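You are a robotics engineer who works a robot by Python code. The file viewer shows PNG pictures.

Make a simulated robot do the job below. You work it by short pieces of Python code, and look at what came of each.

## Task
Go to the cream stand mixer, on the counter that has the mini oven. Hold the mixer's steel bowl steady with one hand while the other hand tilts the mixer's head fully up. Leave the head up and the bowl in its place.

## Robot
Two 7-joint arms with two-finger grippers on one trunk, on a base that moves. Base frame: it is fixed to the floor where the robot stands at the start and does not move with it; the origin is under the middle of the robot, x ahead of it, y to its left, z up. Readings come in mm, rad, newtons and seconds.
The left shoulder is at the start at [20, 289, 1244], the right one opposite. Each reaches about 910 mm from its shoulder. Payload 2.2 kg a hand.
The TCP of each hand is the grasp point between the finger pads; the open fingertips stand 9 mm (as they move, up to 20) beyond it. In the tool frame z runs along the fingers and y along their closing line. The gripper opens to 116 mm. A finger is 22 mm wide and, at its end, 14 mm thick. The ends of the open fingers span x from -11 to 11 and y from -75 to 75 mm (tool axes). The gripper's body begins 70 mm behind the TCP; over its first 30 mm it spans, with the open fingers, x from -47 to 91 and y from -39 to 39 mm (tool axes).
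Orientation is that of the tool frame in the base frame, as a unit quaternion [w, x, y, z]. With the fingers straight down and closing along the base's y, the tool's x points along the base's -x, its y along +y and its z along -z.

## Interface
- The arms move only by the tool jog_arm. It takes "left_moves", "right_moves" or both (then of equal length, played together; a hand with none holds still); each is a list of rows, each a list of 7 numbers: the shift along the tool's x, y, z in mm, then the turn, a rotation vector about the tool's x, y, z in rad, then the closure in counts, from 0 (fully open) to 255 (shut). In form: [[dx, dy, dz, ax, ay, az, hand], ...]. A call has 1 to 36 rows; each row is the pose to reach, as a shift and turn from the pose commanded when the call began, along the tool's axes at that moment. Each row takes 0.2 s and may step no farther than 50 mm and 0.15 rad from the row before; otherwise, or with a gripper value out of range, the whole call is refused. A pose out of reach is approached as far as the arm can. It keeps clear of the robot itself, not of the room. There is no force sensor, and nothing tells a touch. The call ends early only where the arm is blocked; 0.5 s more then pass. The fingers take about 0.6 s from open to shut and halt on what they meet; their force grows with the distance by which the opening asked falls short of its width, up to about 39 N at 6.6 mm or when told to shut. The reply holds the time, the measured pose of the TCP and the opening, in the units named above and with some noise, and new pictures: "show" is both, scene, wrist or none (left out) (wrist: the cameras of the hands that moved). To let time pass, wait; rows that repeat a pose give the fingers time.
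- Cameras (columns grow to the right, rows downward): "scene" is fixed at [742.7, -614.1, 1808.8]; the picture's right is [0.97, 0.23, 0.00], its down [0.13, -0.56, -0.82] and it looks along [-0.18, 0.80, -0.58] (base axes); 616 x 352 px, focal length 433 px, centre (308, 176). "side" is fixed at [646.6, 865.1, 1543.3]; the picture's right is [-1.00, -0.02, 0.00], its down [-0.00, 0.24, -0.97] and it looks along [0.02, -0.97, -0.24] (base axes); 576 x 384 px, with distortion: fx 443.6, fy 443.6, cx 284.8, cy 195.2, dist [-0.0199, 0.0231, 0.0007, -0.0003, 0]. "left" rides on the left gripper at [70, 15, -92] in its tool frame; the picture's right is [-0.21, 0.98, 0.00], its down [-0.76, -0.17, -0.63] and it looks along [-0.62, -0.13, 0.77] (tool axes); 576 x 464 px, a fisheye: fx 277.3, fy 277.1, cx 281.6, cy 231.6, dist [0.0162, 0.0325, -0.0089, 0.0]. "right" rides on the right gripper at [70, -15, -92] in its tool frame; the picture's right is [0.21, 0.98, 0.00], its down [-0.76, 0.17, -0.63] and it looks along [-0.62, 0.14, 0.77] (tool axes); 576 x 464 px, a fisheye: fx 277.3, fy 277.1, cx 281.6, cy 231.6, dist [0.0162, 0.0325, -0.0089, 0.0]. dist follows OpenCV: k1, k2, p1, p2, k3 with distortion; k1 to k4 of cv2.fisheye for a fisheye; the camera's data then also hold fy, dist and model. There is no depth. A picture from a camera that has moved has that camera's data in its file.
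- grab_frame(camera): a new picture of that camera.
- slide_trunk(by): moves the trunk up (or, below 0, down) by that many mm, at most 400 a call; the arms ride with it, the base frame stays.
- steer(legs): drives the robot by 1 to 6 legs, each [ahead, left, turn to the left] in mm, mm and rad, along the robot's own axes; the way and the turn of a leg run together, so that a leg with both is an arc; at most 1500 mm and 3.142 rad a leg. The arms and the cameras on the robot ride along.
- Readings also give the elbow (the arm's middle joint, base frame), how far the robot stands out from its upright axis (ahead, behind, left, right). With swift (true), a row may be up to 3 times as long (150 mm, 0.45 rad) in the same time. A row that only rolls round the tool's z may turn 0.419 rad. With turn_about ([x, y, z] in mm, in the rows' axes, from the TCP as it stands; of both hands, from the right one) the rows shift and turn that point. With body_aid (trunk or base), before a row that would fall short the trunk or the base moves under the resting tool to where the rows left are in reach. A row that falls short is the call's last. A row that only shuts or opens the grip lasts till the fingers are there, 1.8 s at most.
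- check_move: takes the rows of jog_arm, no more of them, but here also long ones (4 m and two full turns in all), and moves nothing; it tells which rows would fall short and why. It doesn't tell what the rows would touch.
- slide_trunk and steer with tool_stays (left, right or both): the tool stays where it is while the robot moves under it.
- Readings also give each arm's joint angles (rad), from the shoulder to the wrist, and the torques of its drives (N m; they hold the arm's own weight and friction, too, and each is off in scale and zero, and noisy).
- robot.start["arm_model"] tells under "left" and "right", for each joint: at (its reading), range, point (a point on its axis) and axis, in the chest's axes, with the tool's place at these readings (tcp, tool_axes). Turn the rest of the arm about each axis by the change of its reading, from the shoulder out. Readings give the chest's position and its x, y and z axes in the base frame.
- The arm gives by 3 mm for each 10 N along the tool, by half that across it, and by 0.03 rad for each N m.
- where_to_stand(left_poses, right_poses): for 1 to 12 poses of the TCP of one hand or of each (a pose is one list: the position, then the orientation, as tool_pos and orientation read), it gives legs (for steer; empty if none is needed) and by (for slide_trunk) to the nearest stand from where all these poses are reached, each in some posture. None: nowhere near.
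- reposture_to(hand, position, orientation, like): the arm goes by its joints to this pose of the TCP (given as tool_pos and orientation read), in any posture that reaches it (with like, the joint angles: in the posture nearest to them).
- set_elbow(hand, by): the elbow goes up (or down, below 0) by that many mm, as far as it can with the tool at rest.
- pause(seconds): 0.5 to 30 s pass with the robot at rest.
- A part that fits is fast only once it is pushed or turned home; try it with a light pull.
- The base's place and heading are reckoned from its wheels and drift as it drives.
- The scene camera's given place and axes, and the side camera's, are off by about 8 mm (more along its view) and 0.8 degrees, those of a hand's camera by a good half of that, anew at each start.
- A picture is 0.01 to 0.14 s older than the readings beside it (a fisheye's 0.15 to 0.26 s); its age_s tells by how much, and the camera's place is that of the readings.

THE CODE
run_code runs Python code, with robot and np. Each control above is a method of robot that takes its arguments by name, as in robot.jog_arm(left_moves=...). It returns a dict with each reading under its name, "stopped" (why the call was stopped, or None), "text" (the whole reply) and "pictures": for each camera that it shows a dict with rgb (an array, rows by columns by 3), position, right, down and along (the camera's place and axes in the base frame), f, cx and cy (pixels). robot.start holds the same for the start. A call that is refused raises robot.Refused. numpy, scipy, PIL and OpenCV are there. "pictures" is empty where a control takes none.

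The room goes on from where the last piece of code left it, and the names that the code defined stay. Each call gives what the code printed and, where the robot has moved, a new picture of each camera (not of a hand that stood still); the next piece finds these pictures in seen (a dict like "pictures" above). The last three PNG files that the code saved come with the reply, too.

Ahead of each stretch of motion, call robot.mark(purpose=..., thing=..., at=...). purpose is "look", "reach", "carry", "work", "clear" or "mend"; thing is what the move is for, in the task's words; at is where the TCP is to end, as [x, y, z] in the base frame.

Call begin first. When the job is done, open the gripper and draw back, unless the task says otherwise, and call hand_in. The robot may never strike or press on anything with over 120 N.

Request:
begin()

```text
The code runs in /workdir/runs/start0.
time: 0.0
left_tool_pos: [424.1, 210.3, 1515.5]
left_orientation: [0.0, 0.001, 1.0, -0.001]
left_grip_width: 114.6
left_joint angles: [2.81, 0.255, 0.789, 1.093, -0.443, -1.944, 0.56]
left_joint torques: [12.24, -0.45, 4.74, -10.4, 0.22, 0.12, 0.07]
left_elbow: [158.5, 358.7, 1573.9]
right_tool_pos: [385.7, -108.1, 1549.2]
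right_orientation: [0.0, -0.001, 1.0, 0.001]
right_grip_width: 114.1
right_joint angles: [2.866, 0.019, 0.745, 0.929, -0.223, -2.007, 0.627]
right_joint torques: [11.03, 4.22, 1.69, -4.85, 0.18, -0.05, 0.14]
right_elbow: [140.6, -273.5, 1589.3]
trunk travel left (down, up): [-387.0, 103.0]
robot x, y, heading: [-3.8, -1.4, 0.003]
stands out: [479.0, 305.0, 444.0, 359.0]
chest position: [3.5, 0.7, 1241.6]
chest axes: [[1.0, 0.0, -0.003], [0.0, 1.0, -0.0008], [0.003, 0.0008, 1.0]]
at 0 s; pictures: scene, right, left, side
```

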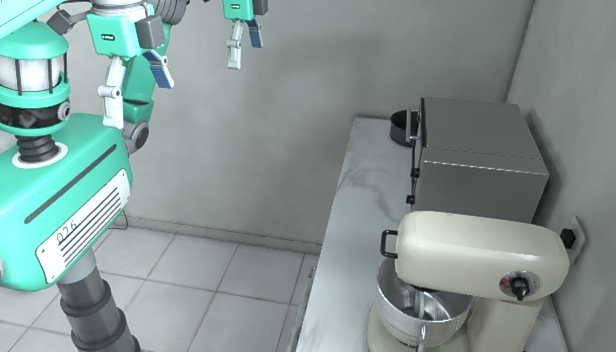

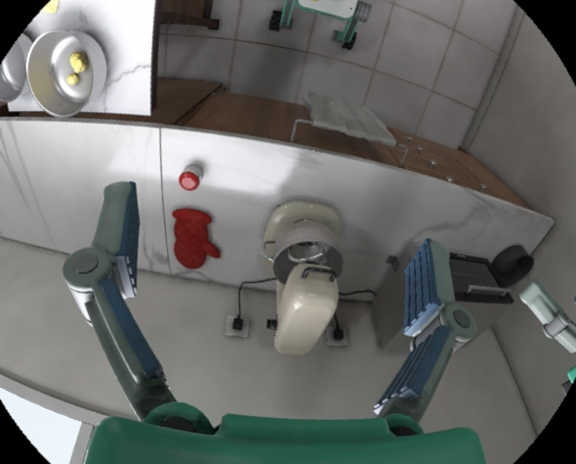

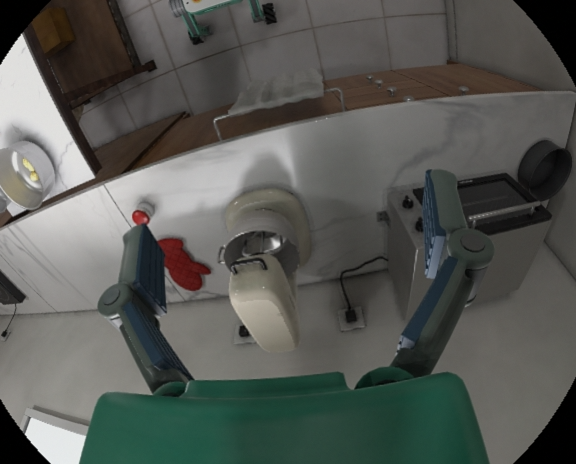

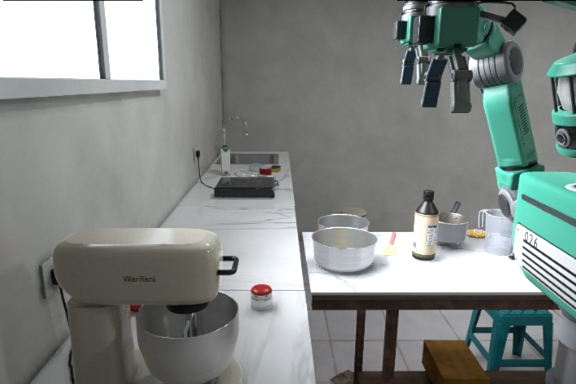

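```python
from PIL import Image
import cv2, json
S=robot.start
print(S.keys())
for k,p in S['pictures'].items():
    print(k,{a:(b if a!='rgb' else b.shape) for a,b in p.items()})
print(S['arm_model'])
def crop(p,box,s,name):
    im=Image.fromarray(p['rgb']).crop(box)
    im=im.resize((im.width*s,im.height*s),Image.BICUBIC); im.save(name)
P0=S['pictures']
crop(P0['scene'],(340,182,600,352),4,'a.png')
crop(P0['side'],(30,204,290,384),4,'b.png')
```

```text
dict_keys(['stopped', 'text', 'time', 'left_tool_pos', 'left_orientation', 'left_grip_width', 'left_joint angles', 'left_joint torques', 'left_elbow', 'right_tool_pos', 'right_orientation', 'right_grip_width', 'right_joint angles', 'right_joint torques', 'right_elbow', 'trunk travel left (down, up)', 'robot x, y, heading', 'stands out', 'chest position', 'chest axes', 'pictures', 'arm_model'])
scene {'position': array([ 742.7, -614.1, 1808.8]), 'right': array([0.9742, 0.2256, 0.    ]), 'down': array([ 0.1303, -0.5626, -0.8164]), 'along': array([-0.1841,  0.7954, -0.5775]), 'f': 432.6, 'cx': 308.0, 'cy': 176.0, 'age_s': 0.05, 'rgb': (352, 616, 3)}
right {'position': array([ 316. , -124. , 1640.5]), 'right': array([-2.128e-01,  9.771e-01,  4.000e-04]), 'down': array([0.7578, 0.1648, 0.6314]), 'along': array([ 0.6169,  0.1347, -0.7754]), 'f': 277.3, 'cx': 281.6, 'cy': 231.6, 'fy': 277.1, 'dist': array([ 0.0162,  0.0325, -0.0089,  0.    ]), 'model': 'fisheye', 'age_s': 0.207, 'rgb': (464, 576, 3)}
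left {'position': array([ 355.5,  227. , 1606.6]), 'right': array([ 0.2144,  0.9767, -0.0014]), 'down': array([ 0.7575, -0.1655,  0.6315]), 'along': array([ 0.6166, -0.1365, -0.7753]), 'f': 277.3, 'cx': 281.6, 'cy': 231.6, 'fy': 277.1, 'dist': array([ 0.0162,  0.0325, -0.0089,  0.    ]), 'model': 'fisheye', 'age_s': 0.183, 'rgb': (464, 576, 3)}
side {'position': array([ 646.6,  865.1, 1543.3]), 'right': array([-0.9999, -0.016 ,  0.    ]), 'down': array([-0.0038,  0.2372, -0.9715]), 'along': array([ 0.0155, -0.9713, -0.2372]), 'f': 443.6, 'cx': 284.8, 'cy': 195.2, 'fy': 443.6, 'dist': array([-0.0199,  0.0231,  0.0007, -0.0003,  0.    ]), 'model': 'radial', 'age_s': 0.029, 'rgb': (384, 576, 3)}
{'left': {'at': [2.81068, 0.25429, 0.78819, 1.09293, -0.44366, -1.94465, 0.55973], 'range': [[-1.15192, 2.96706], [-0.40143, 2.56563], [-2.56563, 2.56563], [0.03491, 2.51327], [-2.86234, 2.86234], [-2.00713, 2.00713], [-3.00197, 3.00197]], 'point': [[16.2, 214.7, 1.2], [16.2, 287.6, 1.3], [50.3, 315.0, 101.4], [152.4, 357.5, 333.1], [235.2, 321.2, 399.1], [415.0, 208.3, 483.5], [415.4, 208.4, 428.5]], 'axis': [[0.0, -1.0, -0.0008], [-0.9467, -0.0002, 0.322], [-0.3117, -0.2508, -0.9165], [0.6142, 0.6828, -0.3957], [-0.7871, 0.494, -0.3694], [-0.5304, -0.8477, -0.0035], [-0.0057, -0.0006, 1.0]], 'slides': [False, False, False, False, False, False, False], 'tcp': [416.2, 208.4, 275.9], 'tool_axes': [[-1.0, -0.0006, -0.0057], [-0.0006, 1.0, 0.0006], [0.0057, 0.0006, -1.0]]}, 'right': {'at': [2.86531, 0.01902, 0.74508, 0.92852, -0.22305, -2.008, 0.62675], 'range': [[-1.15192, 2.96706], [-0.40143, 2.56563], [-2.56563, 2.56563], [0.03491, 2.51327], [-2.86234, 2.86234], [-2.00713, 2.00713], [-3.00197, 3.00197]], 'point': [[16.2, -216.6, 0.9], [16.2, -289.5, 0.9], [45.7, -291.7, 106.0], [136.7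, -275.5, 345.5], [208.7, -231.6, 419.1], [375.8, -110.3, 517.0], [376.1, -110.2, 462.0]], 'axis': [[0.0, -1.0, -0.0008], [0.9629, 0.0002, -0.2699], [0.2698, -0.0197, 0.9627], [-0.6491, 0.7348, 0.197], [0.7311, 0.5311, 0.4282], [0.5866, -0.8099, 0.0029], [0.0061, 0.0008, -1.0]], 'slides': [False, False, False, False, False, False, False], 'tcp': [377.0, -110.1, 309.3], 'tool_axes': [[-1.0, -0.0001, -0.0061], [-0.0001, 1.0, 0.0007], [0.0061, 0.0008, -1.0]]}}
at 0 s; pictures: a.png, b.png
```

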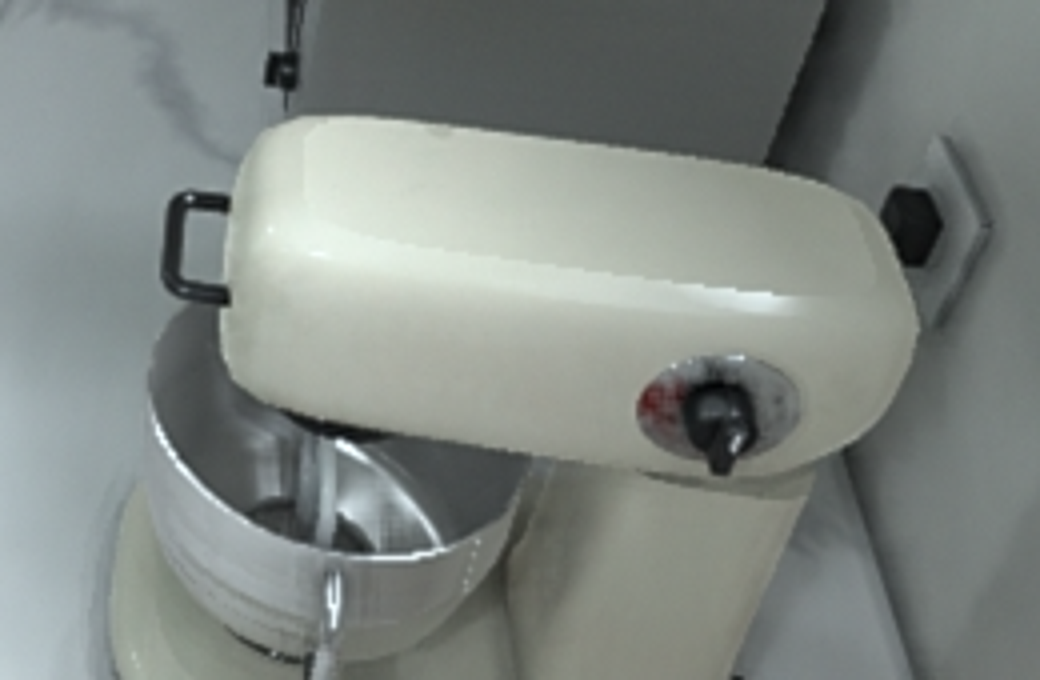

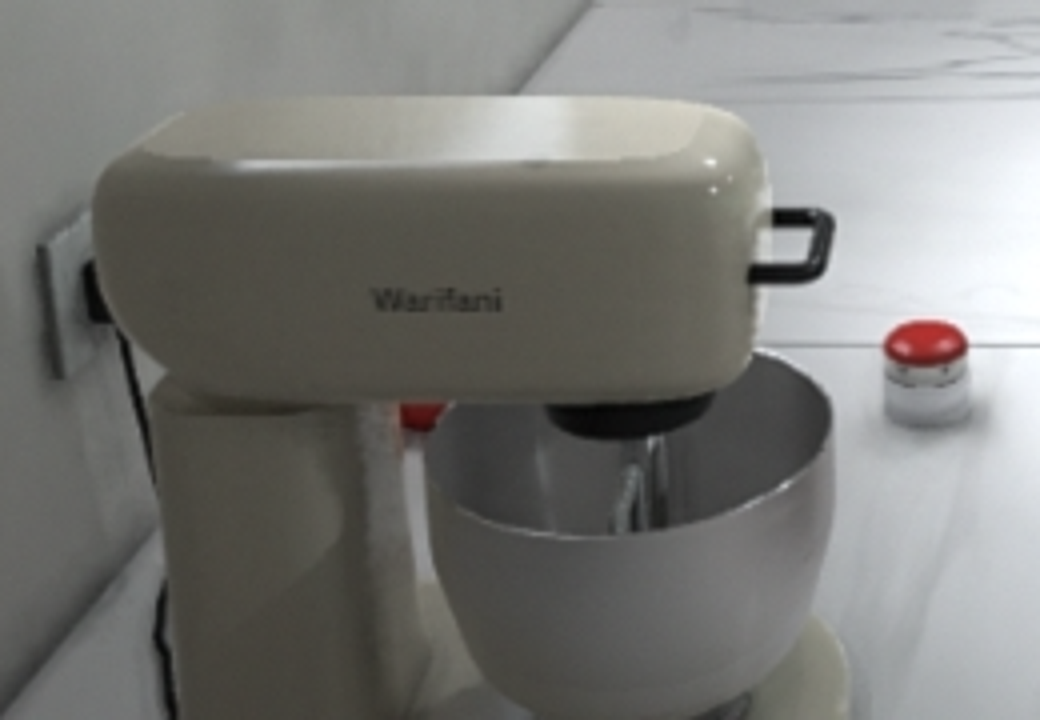

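```python
crop(P0['right'],(240,190,370,370),6,'a.png')
crop(P0['left'],(200,180,330,360),6,'b.png')
crop(P0['scene'],(370,260,490,352),9,'c.png')
```

```text
at 0 s; pictures: a.png, b.png, c.png
```

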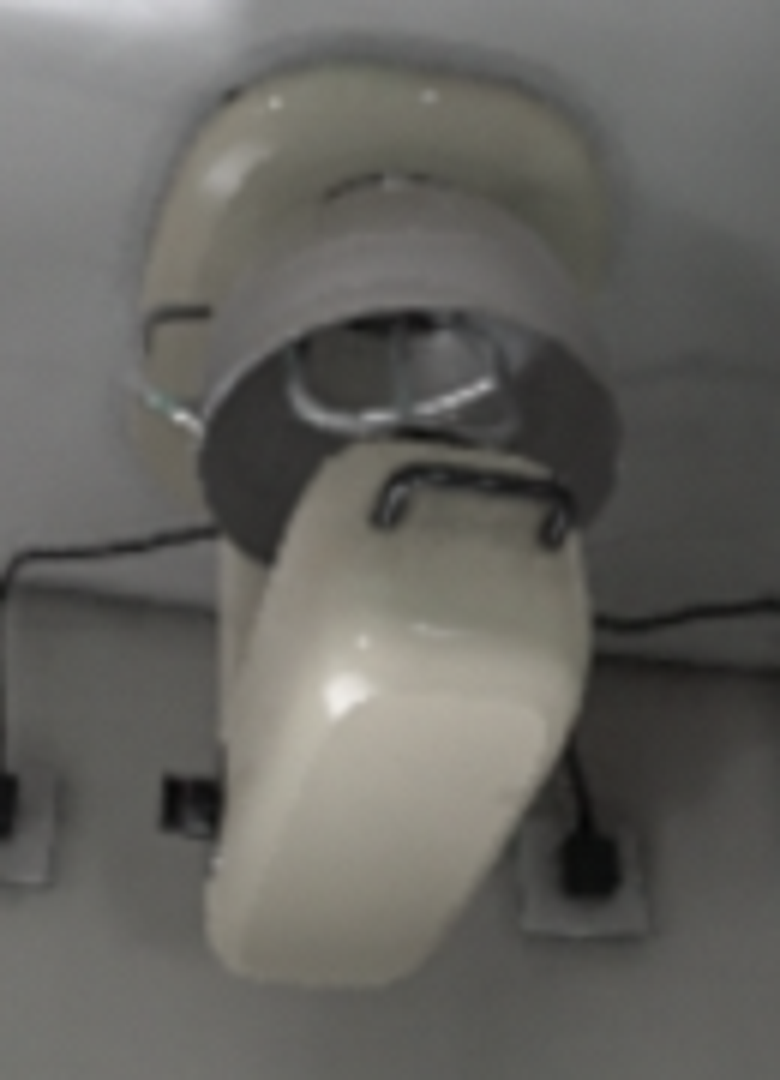

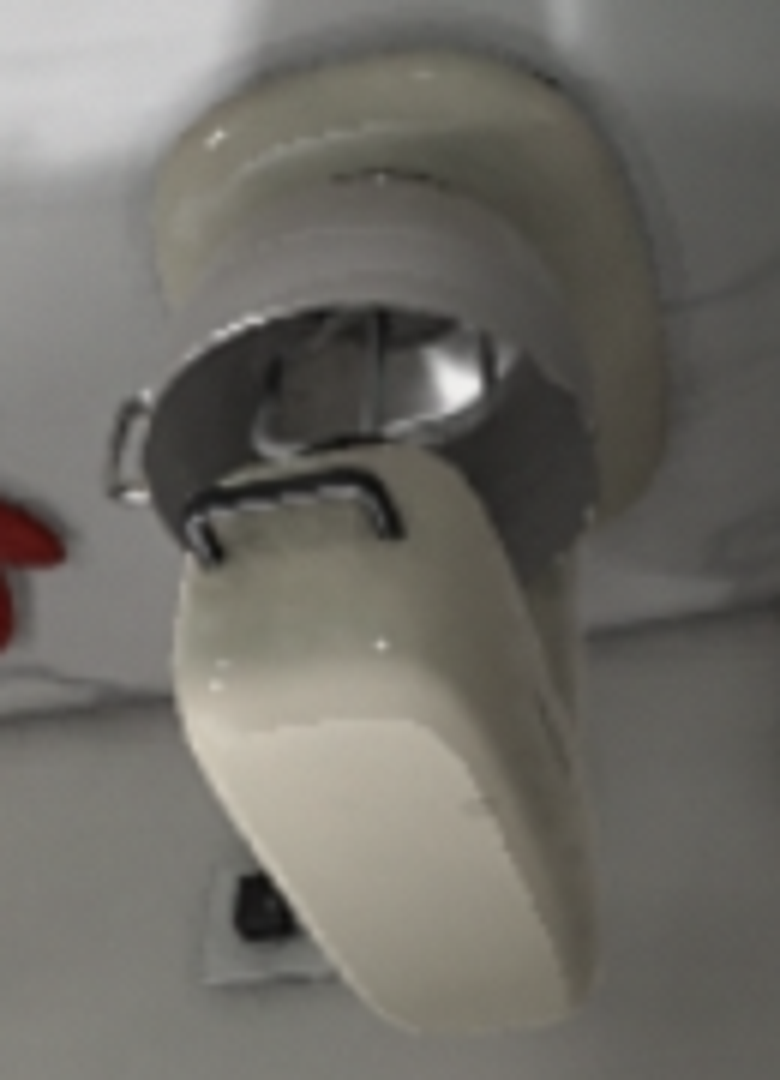

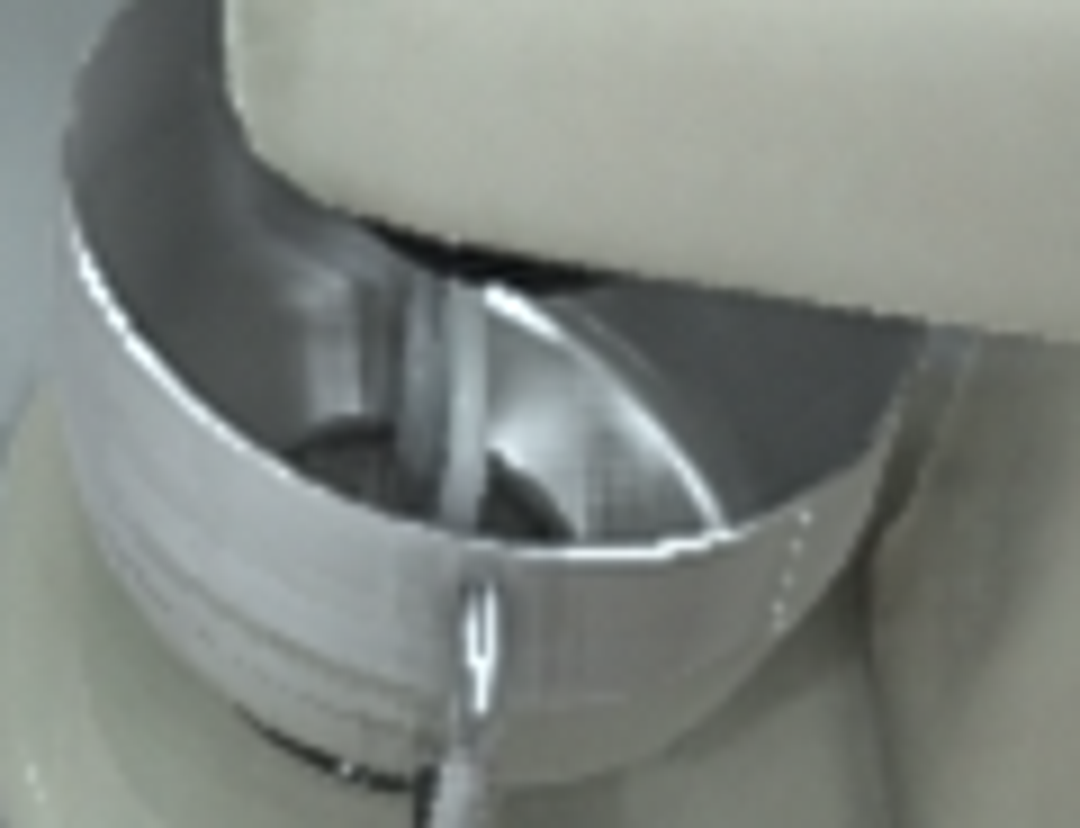

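```python
from scipy.spatial.transform import Rotation as Rot
from scipy.optimize import least_squares
np.set_printoptions(precision=2,suppress=True,linewidth=150)
def camR(p): 
    R=np.array([p['right'],p['down'],p['along']]).T
    u,s,vt=np.linalg.svd(R); return u@vt
def proj(p,X):
    X=np.atleast_2d(np.array(X,float)); Y=(X-p['position'])@camR(p)
    fy=p.get('fy',p['f']); m=p.get('model')
    if m=='fisheye':
        r=np.hypot(Y[:,0],Y[:,1]); th=np.arctan2(r,Y[:,2]); k=p['dist']
        td=th*(1+k[0]*th**2+k[1]*th**4+k[2]*th**6+k[3]*th**8)
        x=Y[:,0]/r*td; y=Y[:,1]/r*td
    else:
        x=Y[:,0]/Y[:,2]; y=Y[:,1]/Y[:,2]
        if m=='radial':
            k1,k2,p1,p2,k3=p['dist']; r2=x*x+y*y; g=1+k1*r2+k2*r2**2+k3*r2**3
            x,y=x*g+2*p1*x*y+p2*(r2+2*x*x), y*g+p1*(r2+2*y*y)+2*p2*x*y
    return np.c_[p['f']*x+p['cx'],fy*y+p['cy']]
def ray(p,uv):
    K=np.array([[p['f'],0,p['cx']],[0,p.get('fy',p['f']),p['cy']],[0,0,1.]]); a=np.array([[uv]],float); m=p.get('model')
    if m=='fisheye': q=cv2.fisheye.undistortPoints(a,K,np.array(p['dist'],float))
    elif m=='radial': q=cv2.undistortPoints(a,K,np.array(p['dist'],float))
    else: q=cv2.undistortPoints(a,K,np.zeros(5))
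    d=camR(p)@np.r_[q.ravel(),1]; return np.array(p['position']),d/np.linalg.norm(d)
def tri(obs):
    A=np.zeros((3,3));b=np.zeros(3); rs=[ray(p,uv) for p,uv in obs]
    for o,d in rs:
        M=np.eye(3)-np.outer(d,d);A+=M;b+=M@o
    X=np.linalg.solve(A,b)
    return X,[round(float(np.linalg.norm(np.cross(X-o,d))),1) for o,d in rs]
def atz(p,uv,z):
    o,d=ray(p,uv); return o+d*(z-o[2])/d[2]
def c2(box,s,x,y): return (box[0]+(x+.5)/s-.5,box[1]+(y+.5)/s-.5)
sc=lambda x,y:(P0['scene'],c2((340,182),4,x,y))
sd=lambda x,y:(P0['side'],c2((30,204),4,x,y))
rr=lambda x,y:(P0['right'],c2((240,190),6,x,y))
ll=lambda x,y:(P0['left'],c2((200,180),6,x,y))
print('handle -y corner',tri([sc(170,290),sd(828,216),rr(402,472),ll(197,503)]))
print('handle +y corner',tri([sc(180,200),sd(818,274),rr(566,494),ll(372,477)]))
print('handle -y root',tri([sc(230,297),rr(383,522),ll(213,558)]))
print('handle +y root',tri([sd(750,274),rr(552,542),ll(393,532)]))
print('handle -y corner hand',tri([rr(402,472),ll(197,503)]))
print('handle +y corner hand',tri([rr(566,494),ll(372,477)]))
print('handle -y corner fixed',tri([sc(170,290),sd(828,216)]))
print('handle +y corner fixed',tri([sc(180,200),sd(818,274)]))
print('timer',tri([sd(926,340),(P0['right'],(189.5,181)),(P0['left'],(140,218))]))
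```

```text
handle -y corner (array([ 753.56,   24.32, 1196.8 ]), [15.1, 10.9, 10.4, 9.2])
handle +y corner (array([ 751.8 ,   91.26, 1196.73]), [14.7, 8.2, 11.0, 7.6])
handle -y root (array([ 782.41,   25.7 , 1192.  ]), [11.5, 13.5, 2.8])
handle +y root (array([ 779.98,   99.15, 1203.98]), [6.5, 3.9, 9.9])
handle -y corner hand (array([ 752.67,   31.52, 1198.57]), [7.0, 7.0])
handle +y corner hand (array([ 750.31,   97.64, 1200.73]), [6.8, 6.8])
handle -y corner fixed (array([ 754.15,    3.45, 1198.74]), [6.2, 6.2])
handle +y corner fixed (array([ 752.12,   71.75, 1196.24]), [4.8, 4.8])
timer (array([ 723.36, -301.89,  975.42]), [12.0, 2.7, 9.8])
at 0 s; pictures: none, as the robot has not moved
```

```python
def avg(cam,n=8):
    ims=[]
    for i in range(n):
        r=robot.grab_frame(camera=cam); p=r['pictures'][cam]; ims.append(p['rgb'].astype(float))
    p=dict(p); p['rgb']=np.clip(np.mean(ims,0)+.5,0,255).astype(np.uint8); return p
A0={c:avg(c) for c in ['scene','side','left','right']}
for c in A0: print(c,A0[c]['position'],A0[c]['along']*100)
def gcrop(p,box,s,name,g=1.0,pts=None,lines=None):
    a=(255*(p['rgb']/255.)**g).astype(np.uint8)
    im=Image.fromarray(a).crop(box); im=im.resize((im.width*s,im.height*s),Image.BICUBIC); a=np.array(im)
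    f=lambda X:((proj(p,X)-np.array(box[:2])+.5)*s-.5)
    if pts is not None:
        for q in f(pts): cv2.circle(a,(int(round(q[0])),int(round(q[1]))),3,(255,0,0),-1)
    for L in lines or []:
        cv2.polylines(a,[np.round(f(L)).astype(np.int32)],False,(255,0,255),1,cv2.LINE_AA)
    Image.fromarray(a).save(name)
gcrop(A0['right'],(0,0,576,464),2,'a.png',.75)
gcrop(A0['left'],(0,0,576,464),2,'b.png',.75)
gcrop(A0['side'],(0,0,576,384),2,'c.png',.85)
```

```text
scene [ 742.7 -614.1 1808.8] [-18.41  79.54 -57.75]
side [ 646.6  865.1 1543.3] [  1.55 -97.13 -23.72]
left [ 355.5  227.  1606.6] [ 61.66 -13.65 -77.53]
right [ 316.  -124.  1640.5] [ 61.69  13.47 -77.54]
at 0 s; pictures: a.png, b.png, c.png
```

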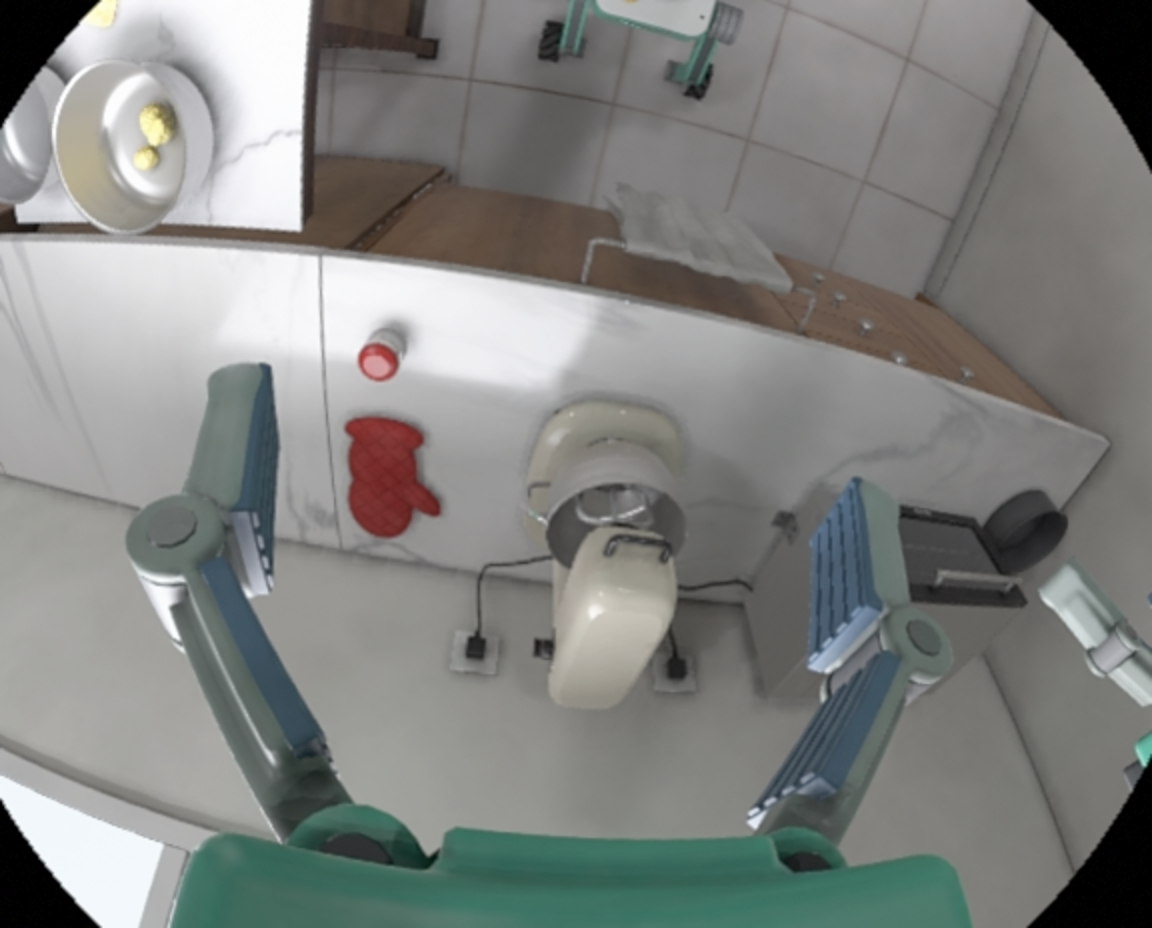

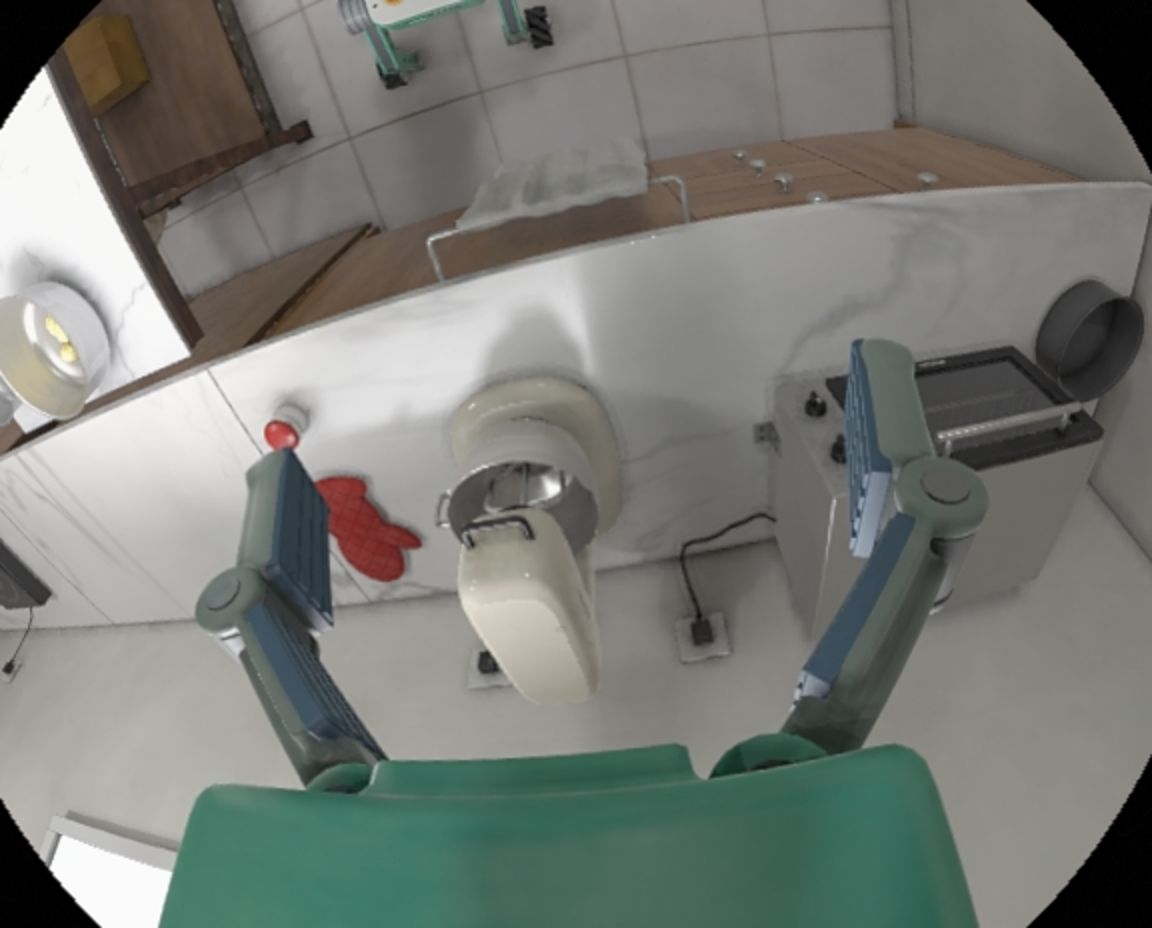

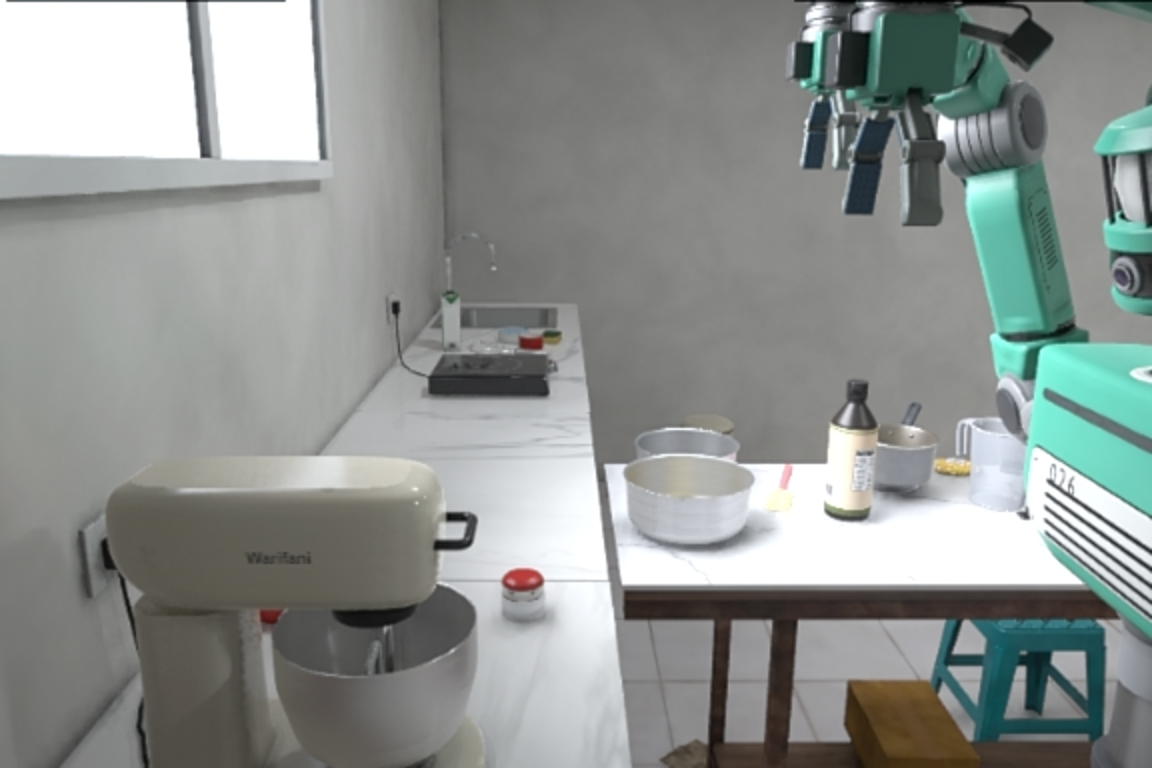

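```python
def tips(pos,q):
    R=Rot.from_quat(np.r_[q[1:],q[0]]).as_matrix()
    return [np.array(pos)+R@np.array([sx*11,sy*57.3,9]) for sx in(-1,1) for sy in(-1,1)]
T=tips(S['left_tool_pos'],S['left_orientation'])+tips(S['right_tool_pos'],S['right_orientation'])
gcrop(A0['scene'],(0,0,616,352),2,'a.png',.85,pts=T)
gcrop(A0['side'],(380,20,500,130),8,'b.png',.7,pts=T)
gcrop(A0['scene'],(90,0,280,140),6,'c.png',.85,pts=T)
print(np.array(T))
```

```text
[[ 434.99  152.96 1506.61]
 [ 435.21  267.56 1506.39]
 [ 412.99  153.   1506.61]
 [ 413.21  267.6  1506.39]
 [ 396.81 -165.36 1540.09]
 [ 396.59  -50.76 1540.31]
 [ 374.81 -165.4  1540.09]
 [ 374.59  -50.8  1540.31]]
at 0 s; pictures: a.png, b.png, c.png
```

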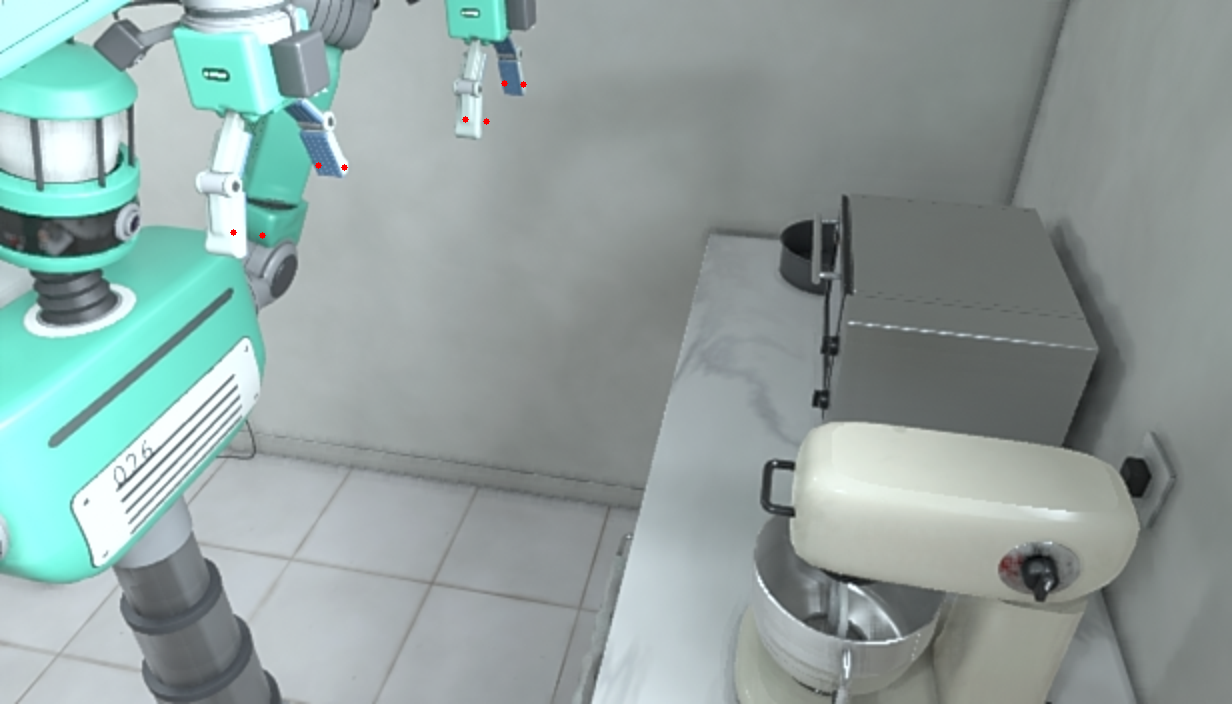

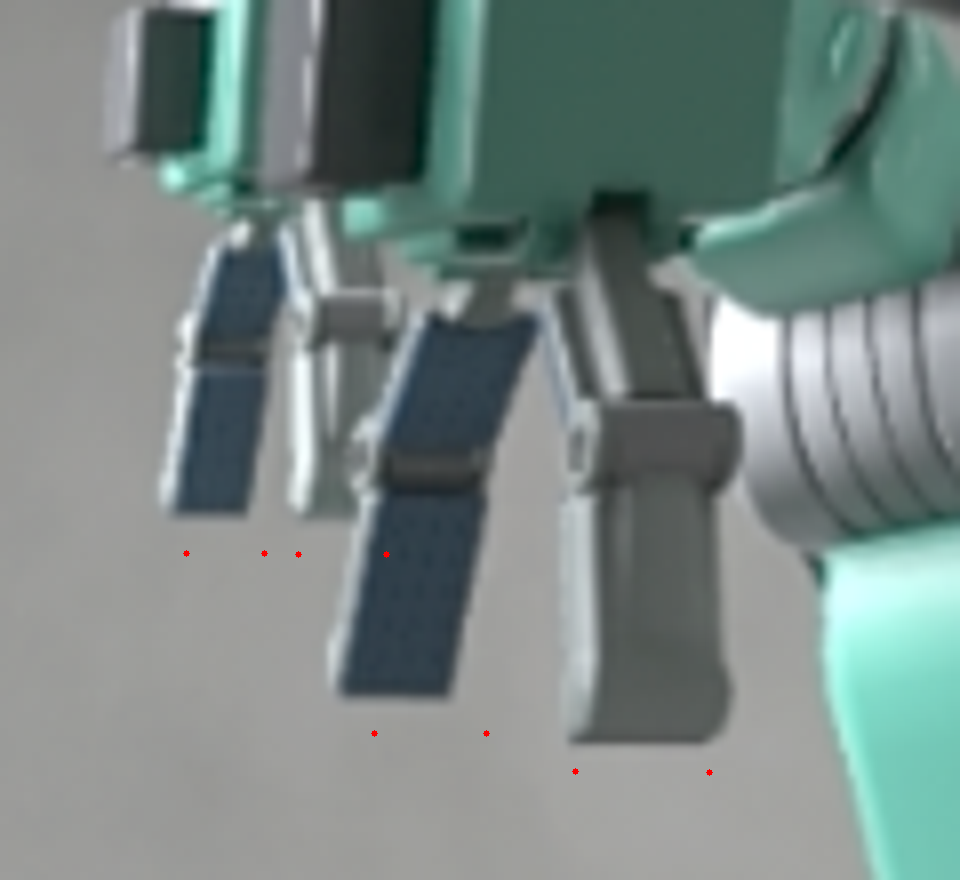

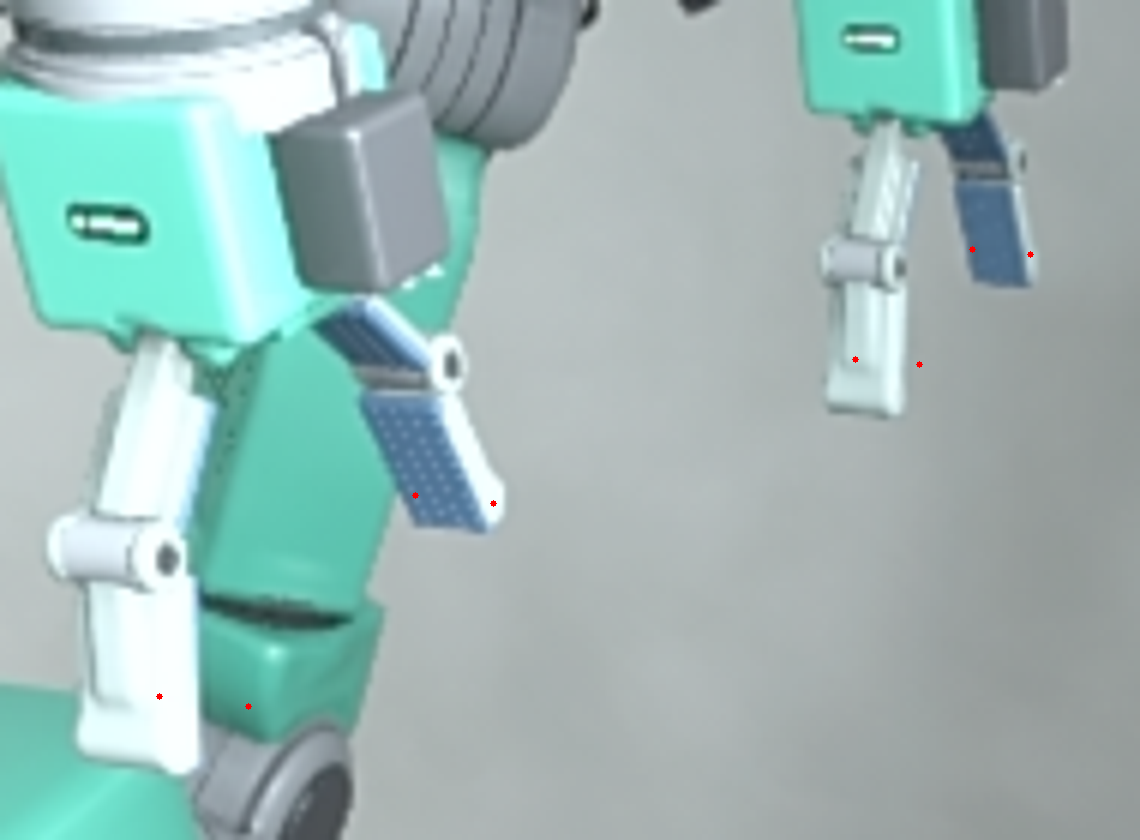

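```python
h=lambda x,y:c2((0,0),2,x,y)
known=[('side',c2((380,20),8,338,695),T[0]),('side',c2((380,20),8,450,697),T[2]),('side',c2((380,20),8,170,516),T[4]),('side',c2((380,20),8,247,516),T[6]),
('scene',c2((90,0),6,415,524),T[7]),('scene',c2((90,0),6,488,532),T[5]),('scene',c2((90,0),6,974,281),T[3]),('scene',c2((90,0),6,1030,286),T[1])]
pts={'hR':{'scene':sc(172,288)[1],'side':sd(826,216)[1],'right':rr(402,474)[1],'left':ll(197,505)[1]},
'hL':{'scene':sc(181,202)[1],'side':sd(818,273)[1],'right':rr(564,494)[1],'left':ll(372,479)[1]},
'timer':{'side':h(522,577),'right':h(378,363),'left':h(281,435)},
'ccorner':{'scene':h(710,233),'right':h(1110,440)},
'table':{'side':h(622,588),'right':h(302,230),'left':h(192,355)},
'seam':{'side':h(609,581),'right':h(322,255),'left':h(207,369)},
'oven':{'scene':h(848,322),'left':h(835,497)},
'ovenb':{'scene':h(1096,349),'left':h(815,640),'right':h(768,699)},
'plug':{'scene':h(1133,475),'right':h(676,667),'left':h(701,631)},
'railR':{'right':h(594,242),'left':h(430,240)},
'railL':{'right':h(812,292),'left':h(680,180),'scene':h(628,537)},
'knob1':{'scene':h(821,399),'left':h(815,404)},
'tile1':{'right':h(748,139),'left':h(627,54)},
'tile2':{'right':h(613,103),'left':h(482,92)},
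'tile3':{'right':h(866,181),'left':h(769,34)},
'tile4':{'right':h(470,80),'left':h(351,137)},
'dk':{'right':h(966,373),'left':h(927,178)},
}
cams=['scene','side','left','right']
def adj(p,d):
    q=dict(p); R=Rot.from_rotvec(d[3:]).as_matrix()@camR(p); q['position']=p['position']+d[:3]; q['right'],q['down'],q['along']=R.T; return q
names=list(pts); X0=np.array([tri([(A0[c],uv) for c,uv in pts[n].items()])[0] for n in names])
sig={'scene':(6,.009),'side':(6,.009),'left':(3,.006),'right':(3,.006)}
def res(v,pr=False):
    C={c:adj(A0[c],v[6*i:6*i+6]) for i,c in enumerate(cams)}; X=v[24:].reshape(-1,3); r=[]
    for i,c in enumerate(cams): r+=list(v[6*i:6*i+3]/sig[c][0])+list(v[6*i+3:6*i+6]/sig[c][1])
    for c,uv,x in known:
        e=proj(C[c],x)[0]-uv; r+=list(e/1.0)
        if pr: print('known',c,e)
    for n,x in zip(names,X):
        es={c:proj(C[c],x)[0]-uv for c,uv in pts[n].items()}
        for e in es.values(): r+=list(e/.6)
        if n.startswith('tile'): r.append(x[2]/3)
        if pr: print(n,x,es)
    return np.array(r)
o=least_squares(res,np.r_[np.zeros(24),X0.ravel()],loss='soft_l1',x_scale=np.r_[np.tile([5,5,5,.01,.01,.01],4),np.ones(X0.size)*5])
res(o.x,True); D={c:o.x[6*i:6*i+6] for i,c in enumerate(cams)}
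for c in cams: print(c,D[c][:3],np.degrees(D[c][3:]))
C0={c:adj(A0[c],D[c]) for c in cams}
```

```text
known side [ 0.66 -0.08]
known side [ 0.6  -0.16]
known side [-0.72  0.27]
known side [-0.6   0.39]
known scene [-0.59  0.23]
known scene [0.22 0.27]
known scene [-0.1  0.2]
known scene [0.22 0.18]
hR [ 750.     27.44 1194.69] {'scene': array([ 0.34, -0.27]), 'side': array([0.22, 0.33]), 'right': array([ 0.02, -0.39]), 'left': array([-0.27,  0.43])}
hL [ 748.24   93.25 1193.99] {'scene': array([ 0.06, -0.34]), 'side': array([-1.01, -0.25]), 'right': array([ 0.11, -0.39]), 'left': array([-0.33, -0.55])}
timer [ 721.17 -308.86  962.41] {'side': array([0.88, 0.44]), 'right': array([-0.14,  0.08]), 'left': array([0.12, 1.02])}
ccorner [ 544.89 1195.68  899.3 ] {'scene': array([-0.02,  0.07]), 'right': array([0.05, 0.05])}
table [ 570.91 -464.55  871.51] {'side': array([-0.21, -0.33]), 'right': array([-0.15,  0.06]), 'left': array([ 0.27, -0.77])}
seam [ 593.35 -417.78  906.41] {'side': array([ 0.08, -0.22]), 'right': array([-0.33,  0.19]), 'left': array([ 0.55, -0.5 ])}
oven [ 827.82  446.14 1165.04] {'scene': array([ 0.1 , -0.13]), 'left': array([-0.09, -0.11])}
ovenb [1148.85  455.98 1166.93] {'scene': array([ 0.31, -0.63]), 'left': array([-0.53, -0.12]), 'right': array([ 0.21, -0.93])}
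plug [1174.54  281.99 1097.43] {'scene': array([-0.42,  1.29]), 'right': array([0.06, 0.53]), 'left': array([0.54, 0.66])}
railR [546.44 -30.44 761.01] {'right': array([ 0.07, -0.24]), 'left': array([0.04, 0.24])}
railL [537.89 364.93 751.22] {'right': array([-0.4 ,  1.79]), 'left': array([ 0.16, -0.42]), 'scene': array([-0.31,  0.07])}
knob1 [ 811.74  479.49 1001.73] {'scene': array([-0.05,  0.05]), 'left': array([0.04, 0.05])}
tile1 [326.65 402.51  -0.25] {'right': array([ 0.41, -0.05]), 'left': array([-0.26,  0.2 ])}
tile2 [340.55   6.31  -0.25] {'right': array([0.15, 0.37]), 'left': array([-0.32, -0.21])}
tile3 [316.84 798.65   0.32] {'right': array([-0.74, -0.04]), 'left': array([ 0.43, -0.17])}
tile4 [ 352.14 -386.34   -0.29] {'right': array([ 0.45, -0.23]), 'left': array([-0.26,  0.5 ])}
dk [573.52 784.49 761.99] {'right': array([ 0.09, -0.16]), 'left': array([-0.01,  0.15])}
scene [1.55 2.88 0.96] [ 0.67 -0.15  0.25]
side [-3.44  2.93 -3.4 ] [ 0.46  0.51 -0.14]
left [-0.06 -3.57 -1.15] [ 0.18 -0.26 -0.19]
right [-2.52 -0.68 -7.76] [-0.54  0.25  0.25]
at 0 s; pictures: none, as the robot has not moved
```

```python
sc=lambda x,y:(C0['scene'],c2((340,182),4,x,y))
sd=lambda x,y:(C0['side'],c2((30,204),4,x,y))
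rr=lambda x,y:(C0['right'],c2((240,190),6,x,y))
ll=lambda x,y:(C0['left'],c2((200,180),6,x,y))
s9=lambda x,y:(C0['scene'],c2((370,260),9,x,y))
rim=[s9(66,160),s9(85,265),s9(135,345),s9(230,438),s9(400,525),s9(570,556),s9(720,540),s9(860,458),s9(925,335),s9(100,30),
sd(428,460),sd(470,515),sd(580,538),sd(700,522),sd(800,475),sd(833,415),sd(790,362),
rr(200,460),rr(250,365),rr(420,308),rr(570,370),rr(618,450),rr(240,545),
ll(147,455),ll(230,333),ll(370,305),ll(520,352),ll(596,470),ll(570,555)]
def rres(v):
    return [np.hypot(*(atz(p,uv,v[2])[:2]-v[:2]))-v[3] for p,uv in rim]
o=least_squares(rres,[850,60,1100,105]); print(o.x,np.array(rres(o.x))); RIM=o.x
th=np.linspace(0,2*np.pi,73); rimL=np.c_[RIM[0]+RIM[3]*np.cos(th),RIM[1]+RIM[3]*np.sin(th),RIM[2]+0*th]
print('bowl handle top root',tri([s9(482,590),rr(200,432)]))
print('bowl handle top corner',tri([s9(465,775),rr(130,383),ll(118,490)]))
print('bowl handle low corner',tri([rr(152,322),ll(128,408)]))
print('knob tip',tri([sc(718,430),rr(165,803)]))
print('roots',tri([sc(230,297),rr(383,522),ll(213,558)]),tri([sd(750,274),rr(552,542),ll(393,532)]))
gcrop(C0['right'],(240,220,330,300),11,'a.png',.7,lines=[rimL])
gcrop(C0['left'],(205,215,295,295),11,'b.png',.7,lines=[rimL])
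gcrop(C0['scene'],(370,260,490,352),9,'c.png',lines=[rimL])
```

```text
[ 844.53   63.27 1095.31   98.69] [ 1.55  1.97  1.06  0.85  0.24 -0.08  0.07 -0.29  0.8   3.74  0.36  2.39  2.19  0.66  0.91  0.77  1.02 -2.09 -1.67 -1.68 -6.73  0.4  -2.12  0.71
  0.49 -1.39 -2.88 -2.38  1.16]
bowl handle top root (array([ 847.64,  -36.87, 1087.83]), [3.8, 3.8])
bowl handle top corner (array([ 849.89,  -68.25, 1065.12]), [4.7, 0.5, 5.0])
bowl handle low corner (array([ 839.72,  -61.64, 1028.49]), [1.6, 1.6])
knob tip (array([ 994.  ,  -17.84, 1202.65]), [3.2, 3.2])
roots (array([ 777.1 ,   26.18, 1195.93]), [0.8, 1.4, 1.4]) (array([ 777.07,   96.23, 1194.72]), [1.2, 1.9, 2.3])
at 0 s; pictures: a.png, b.png, c.png
```

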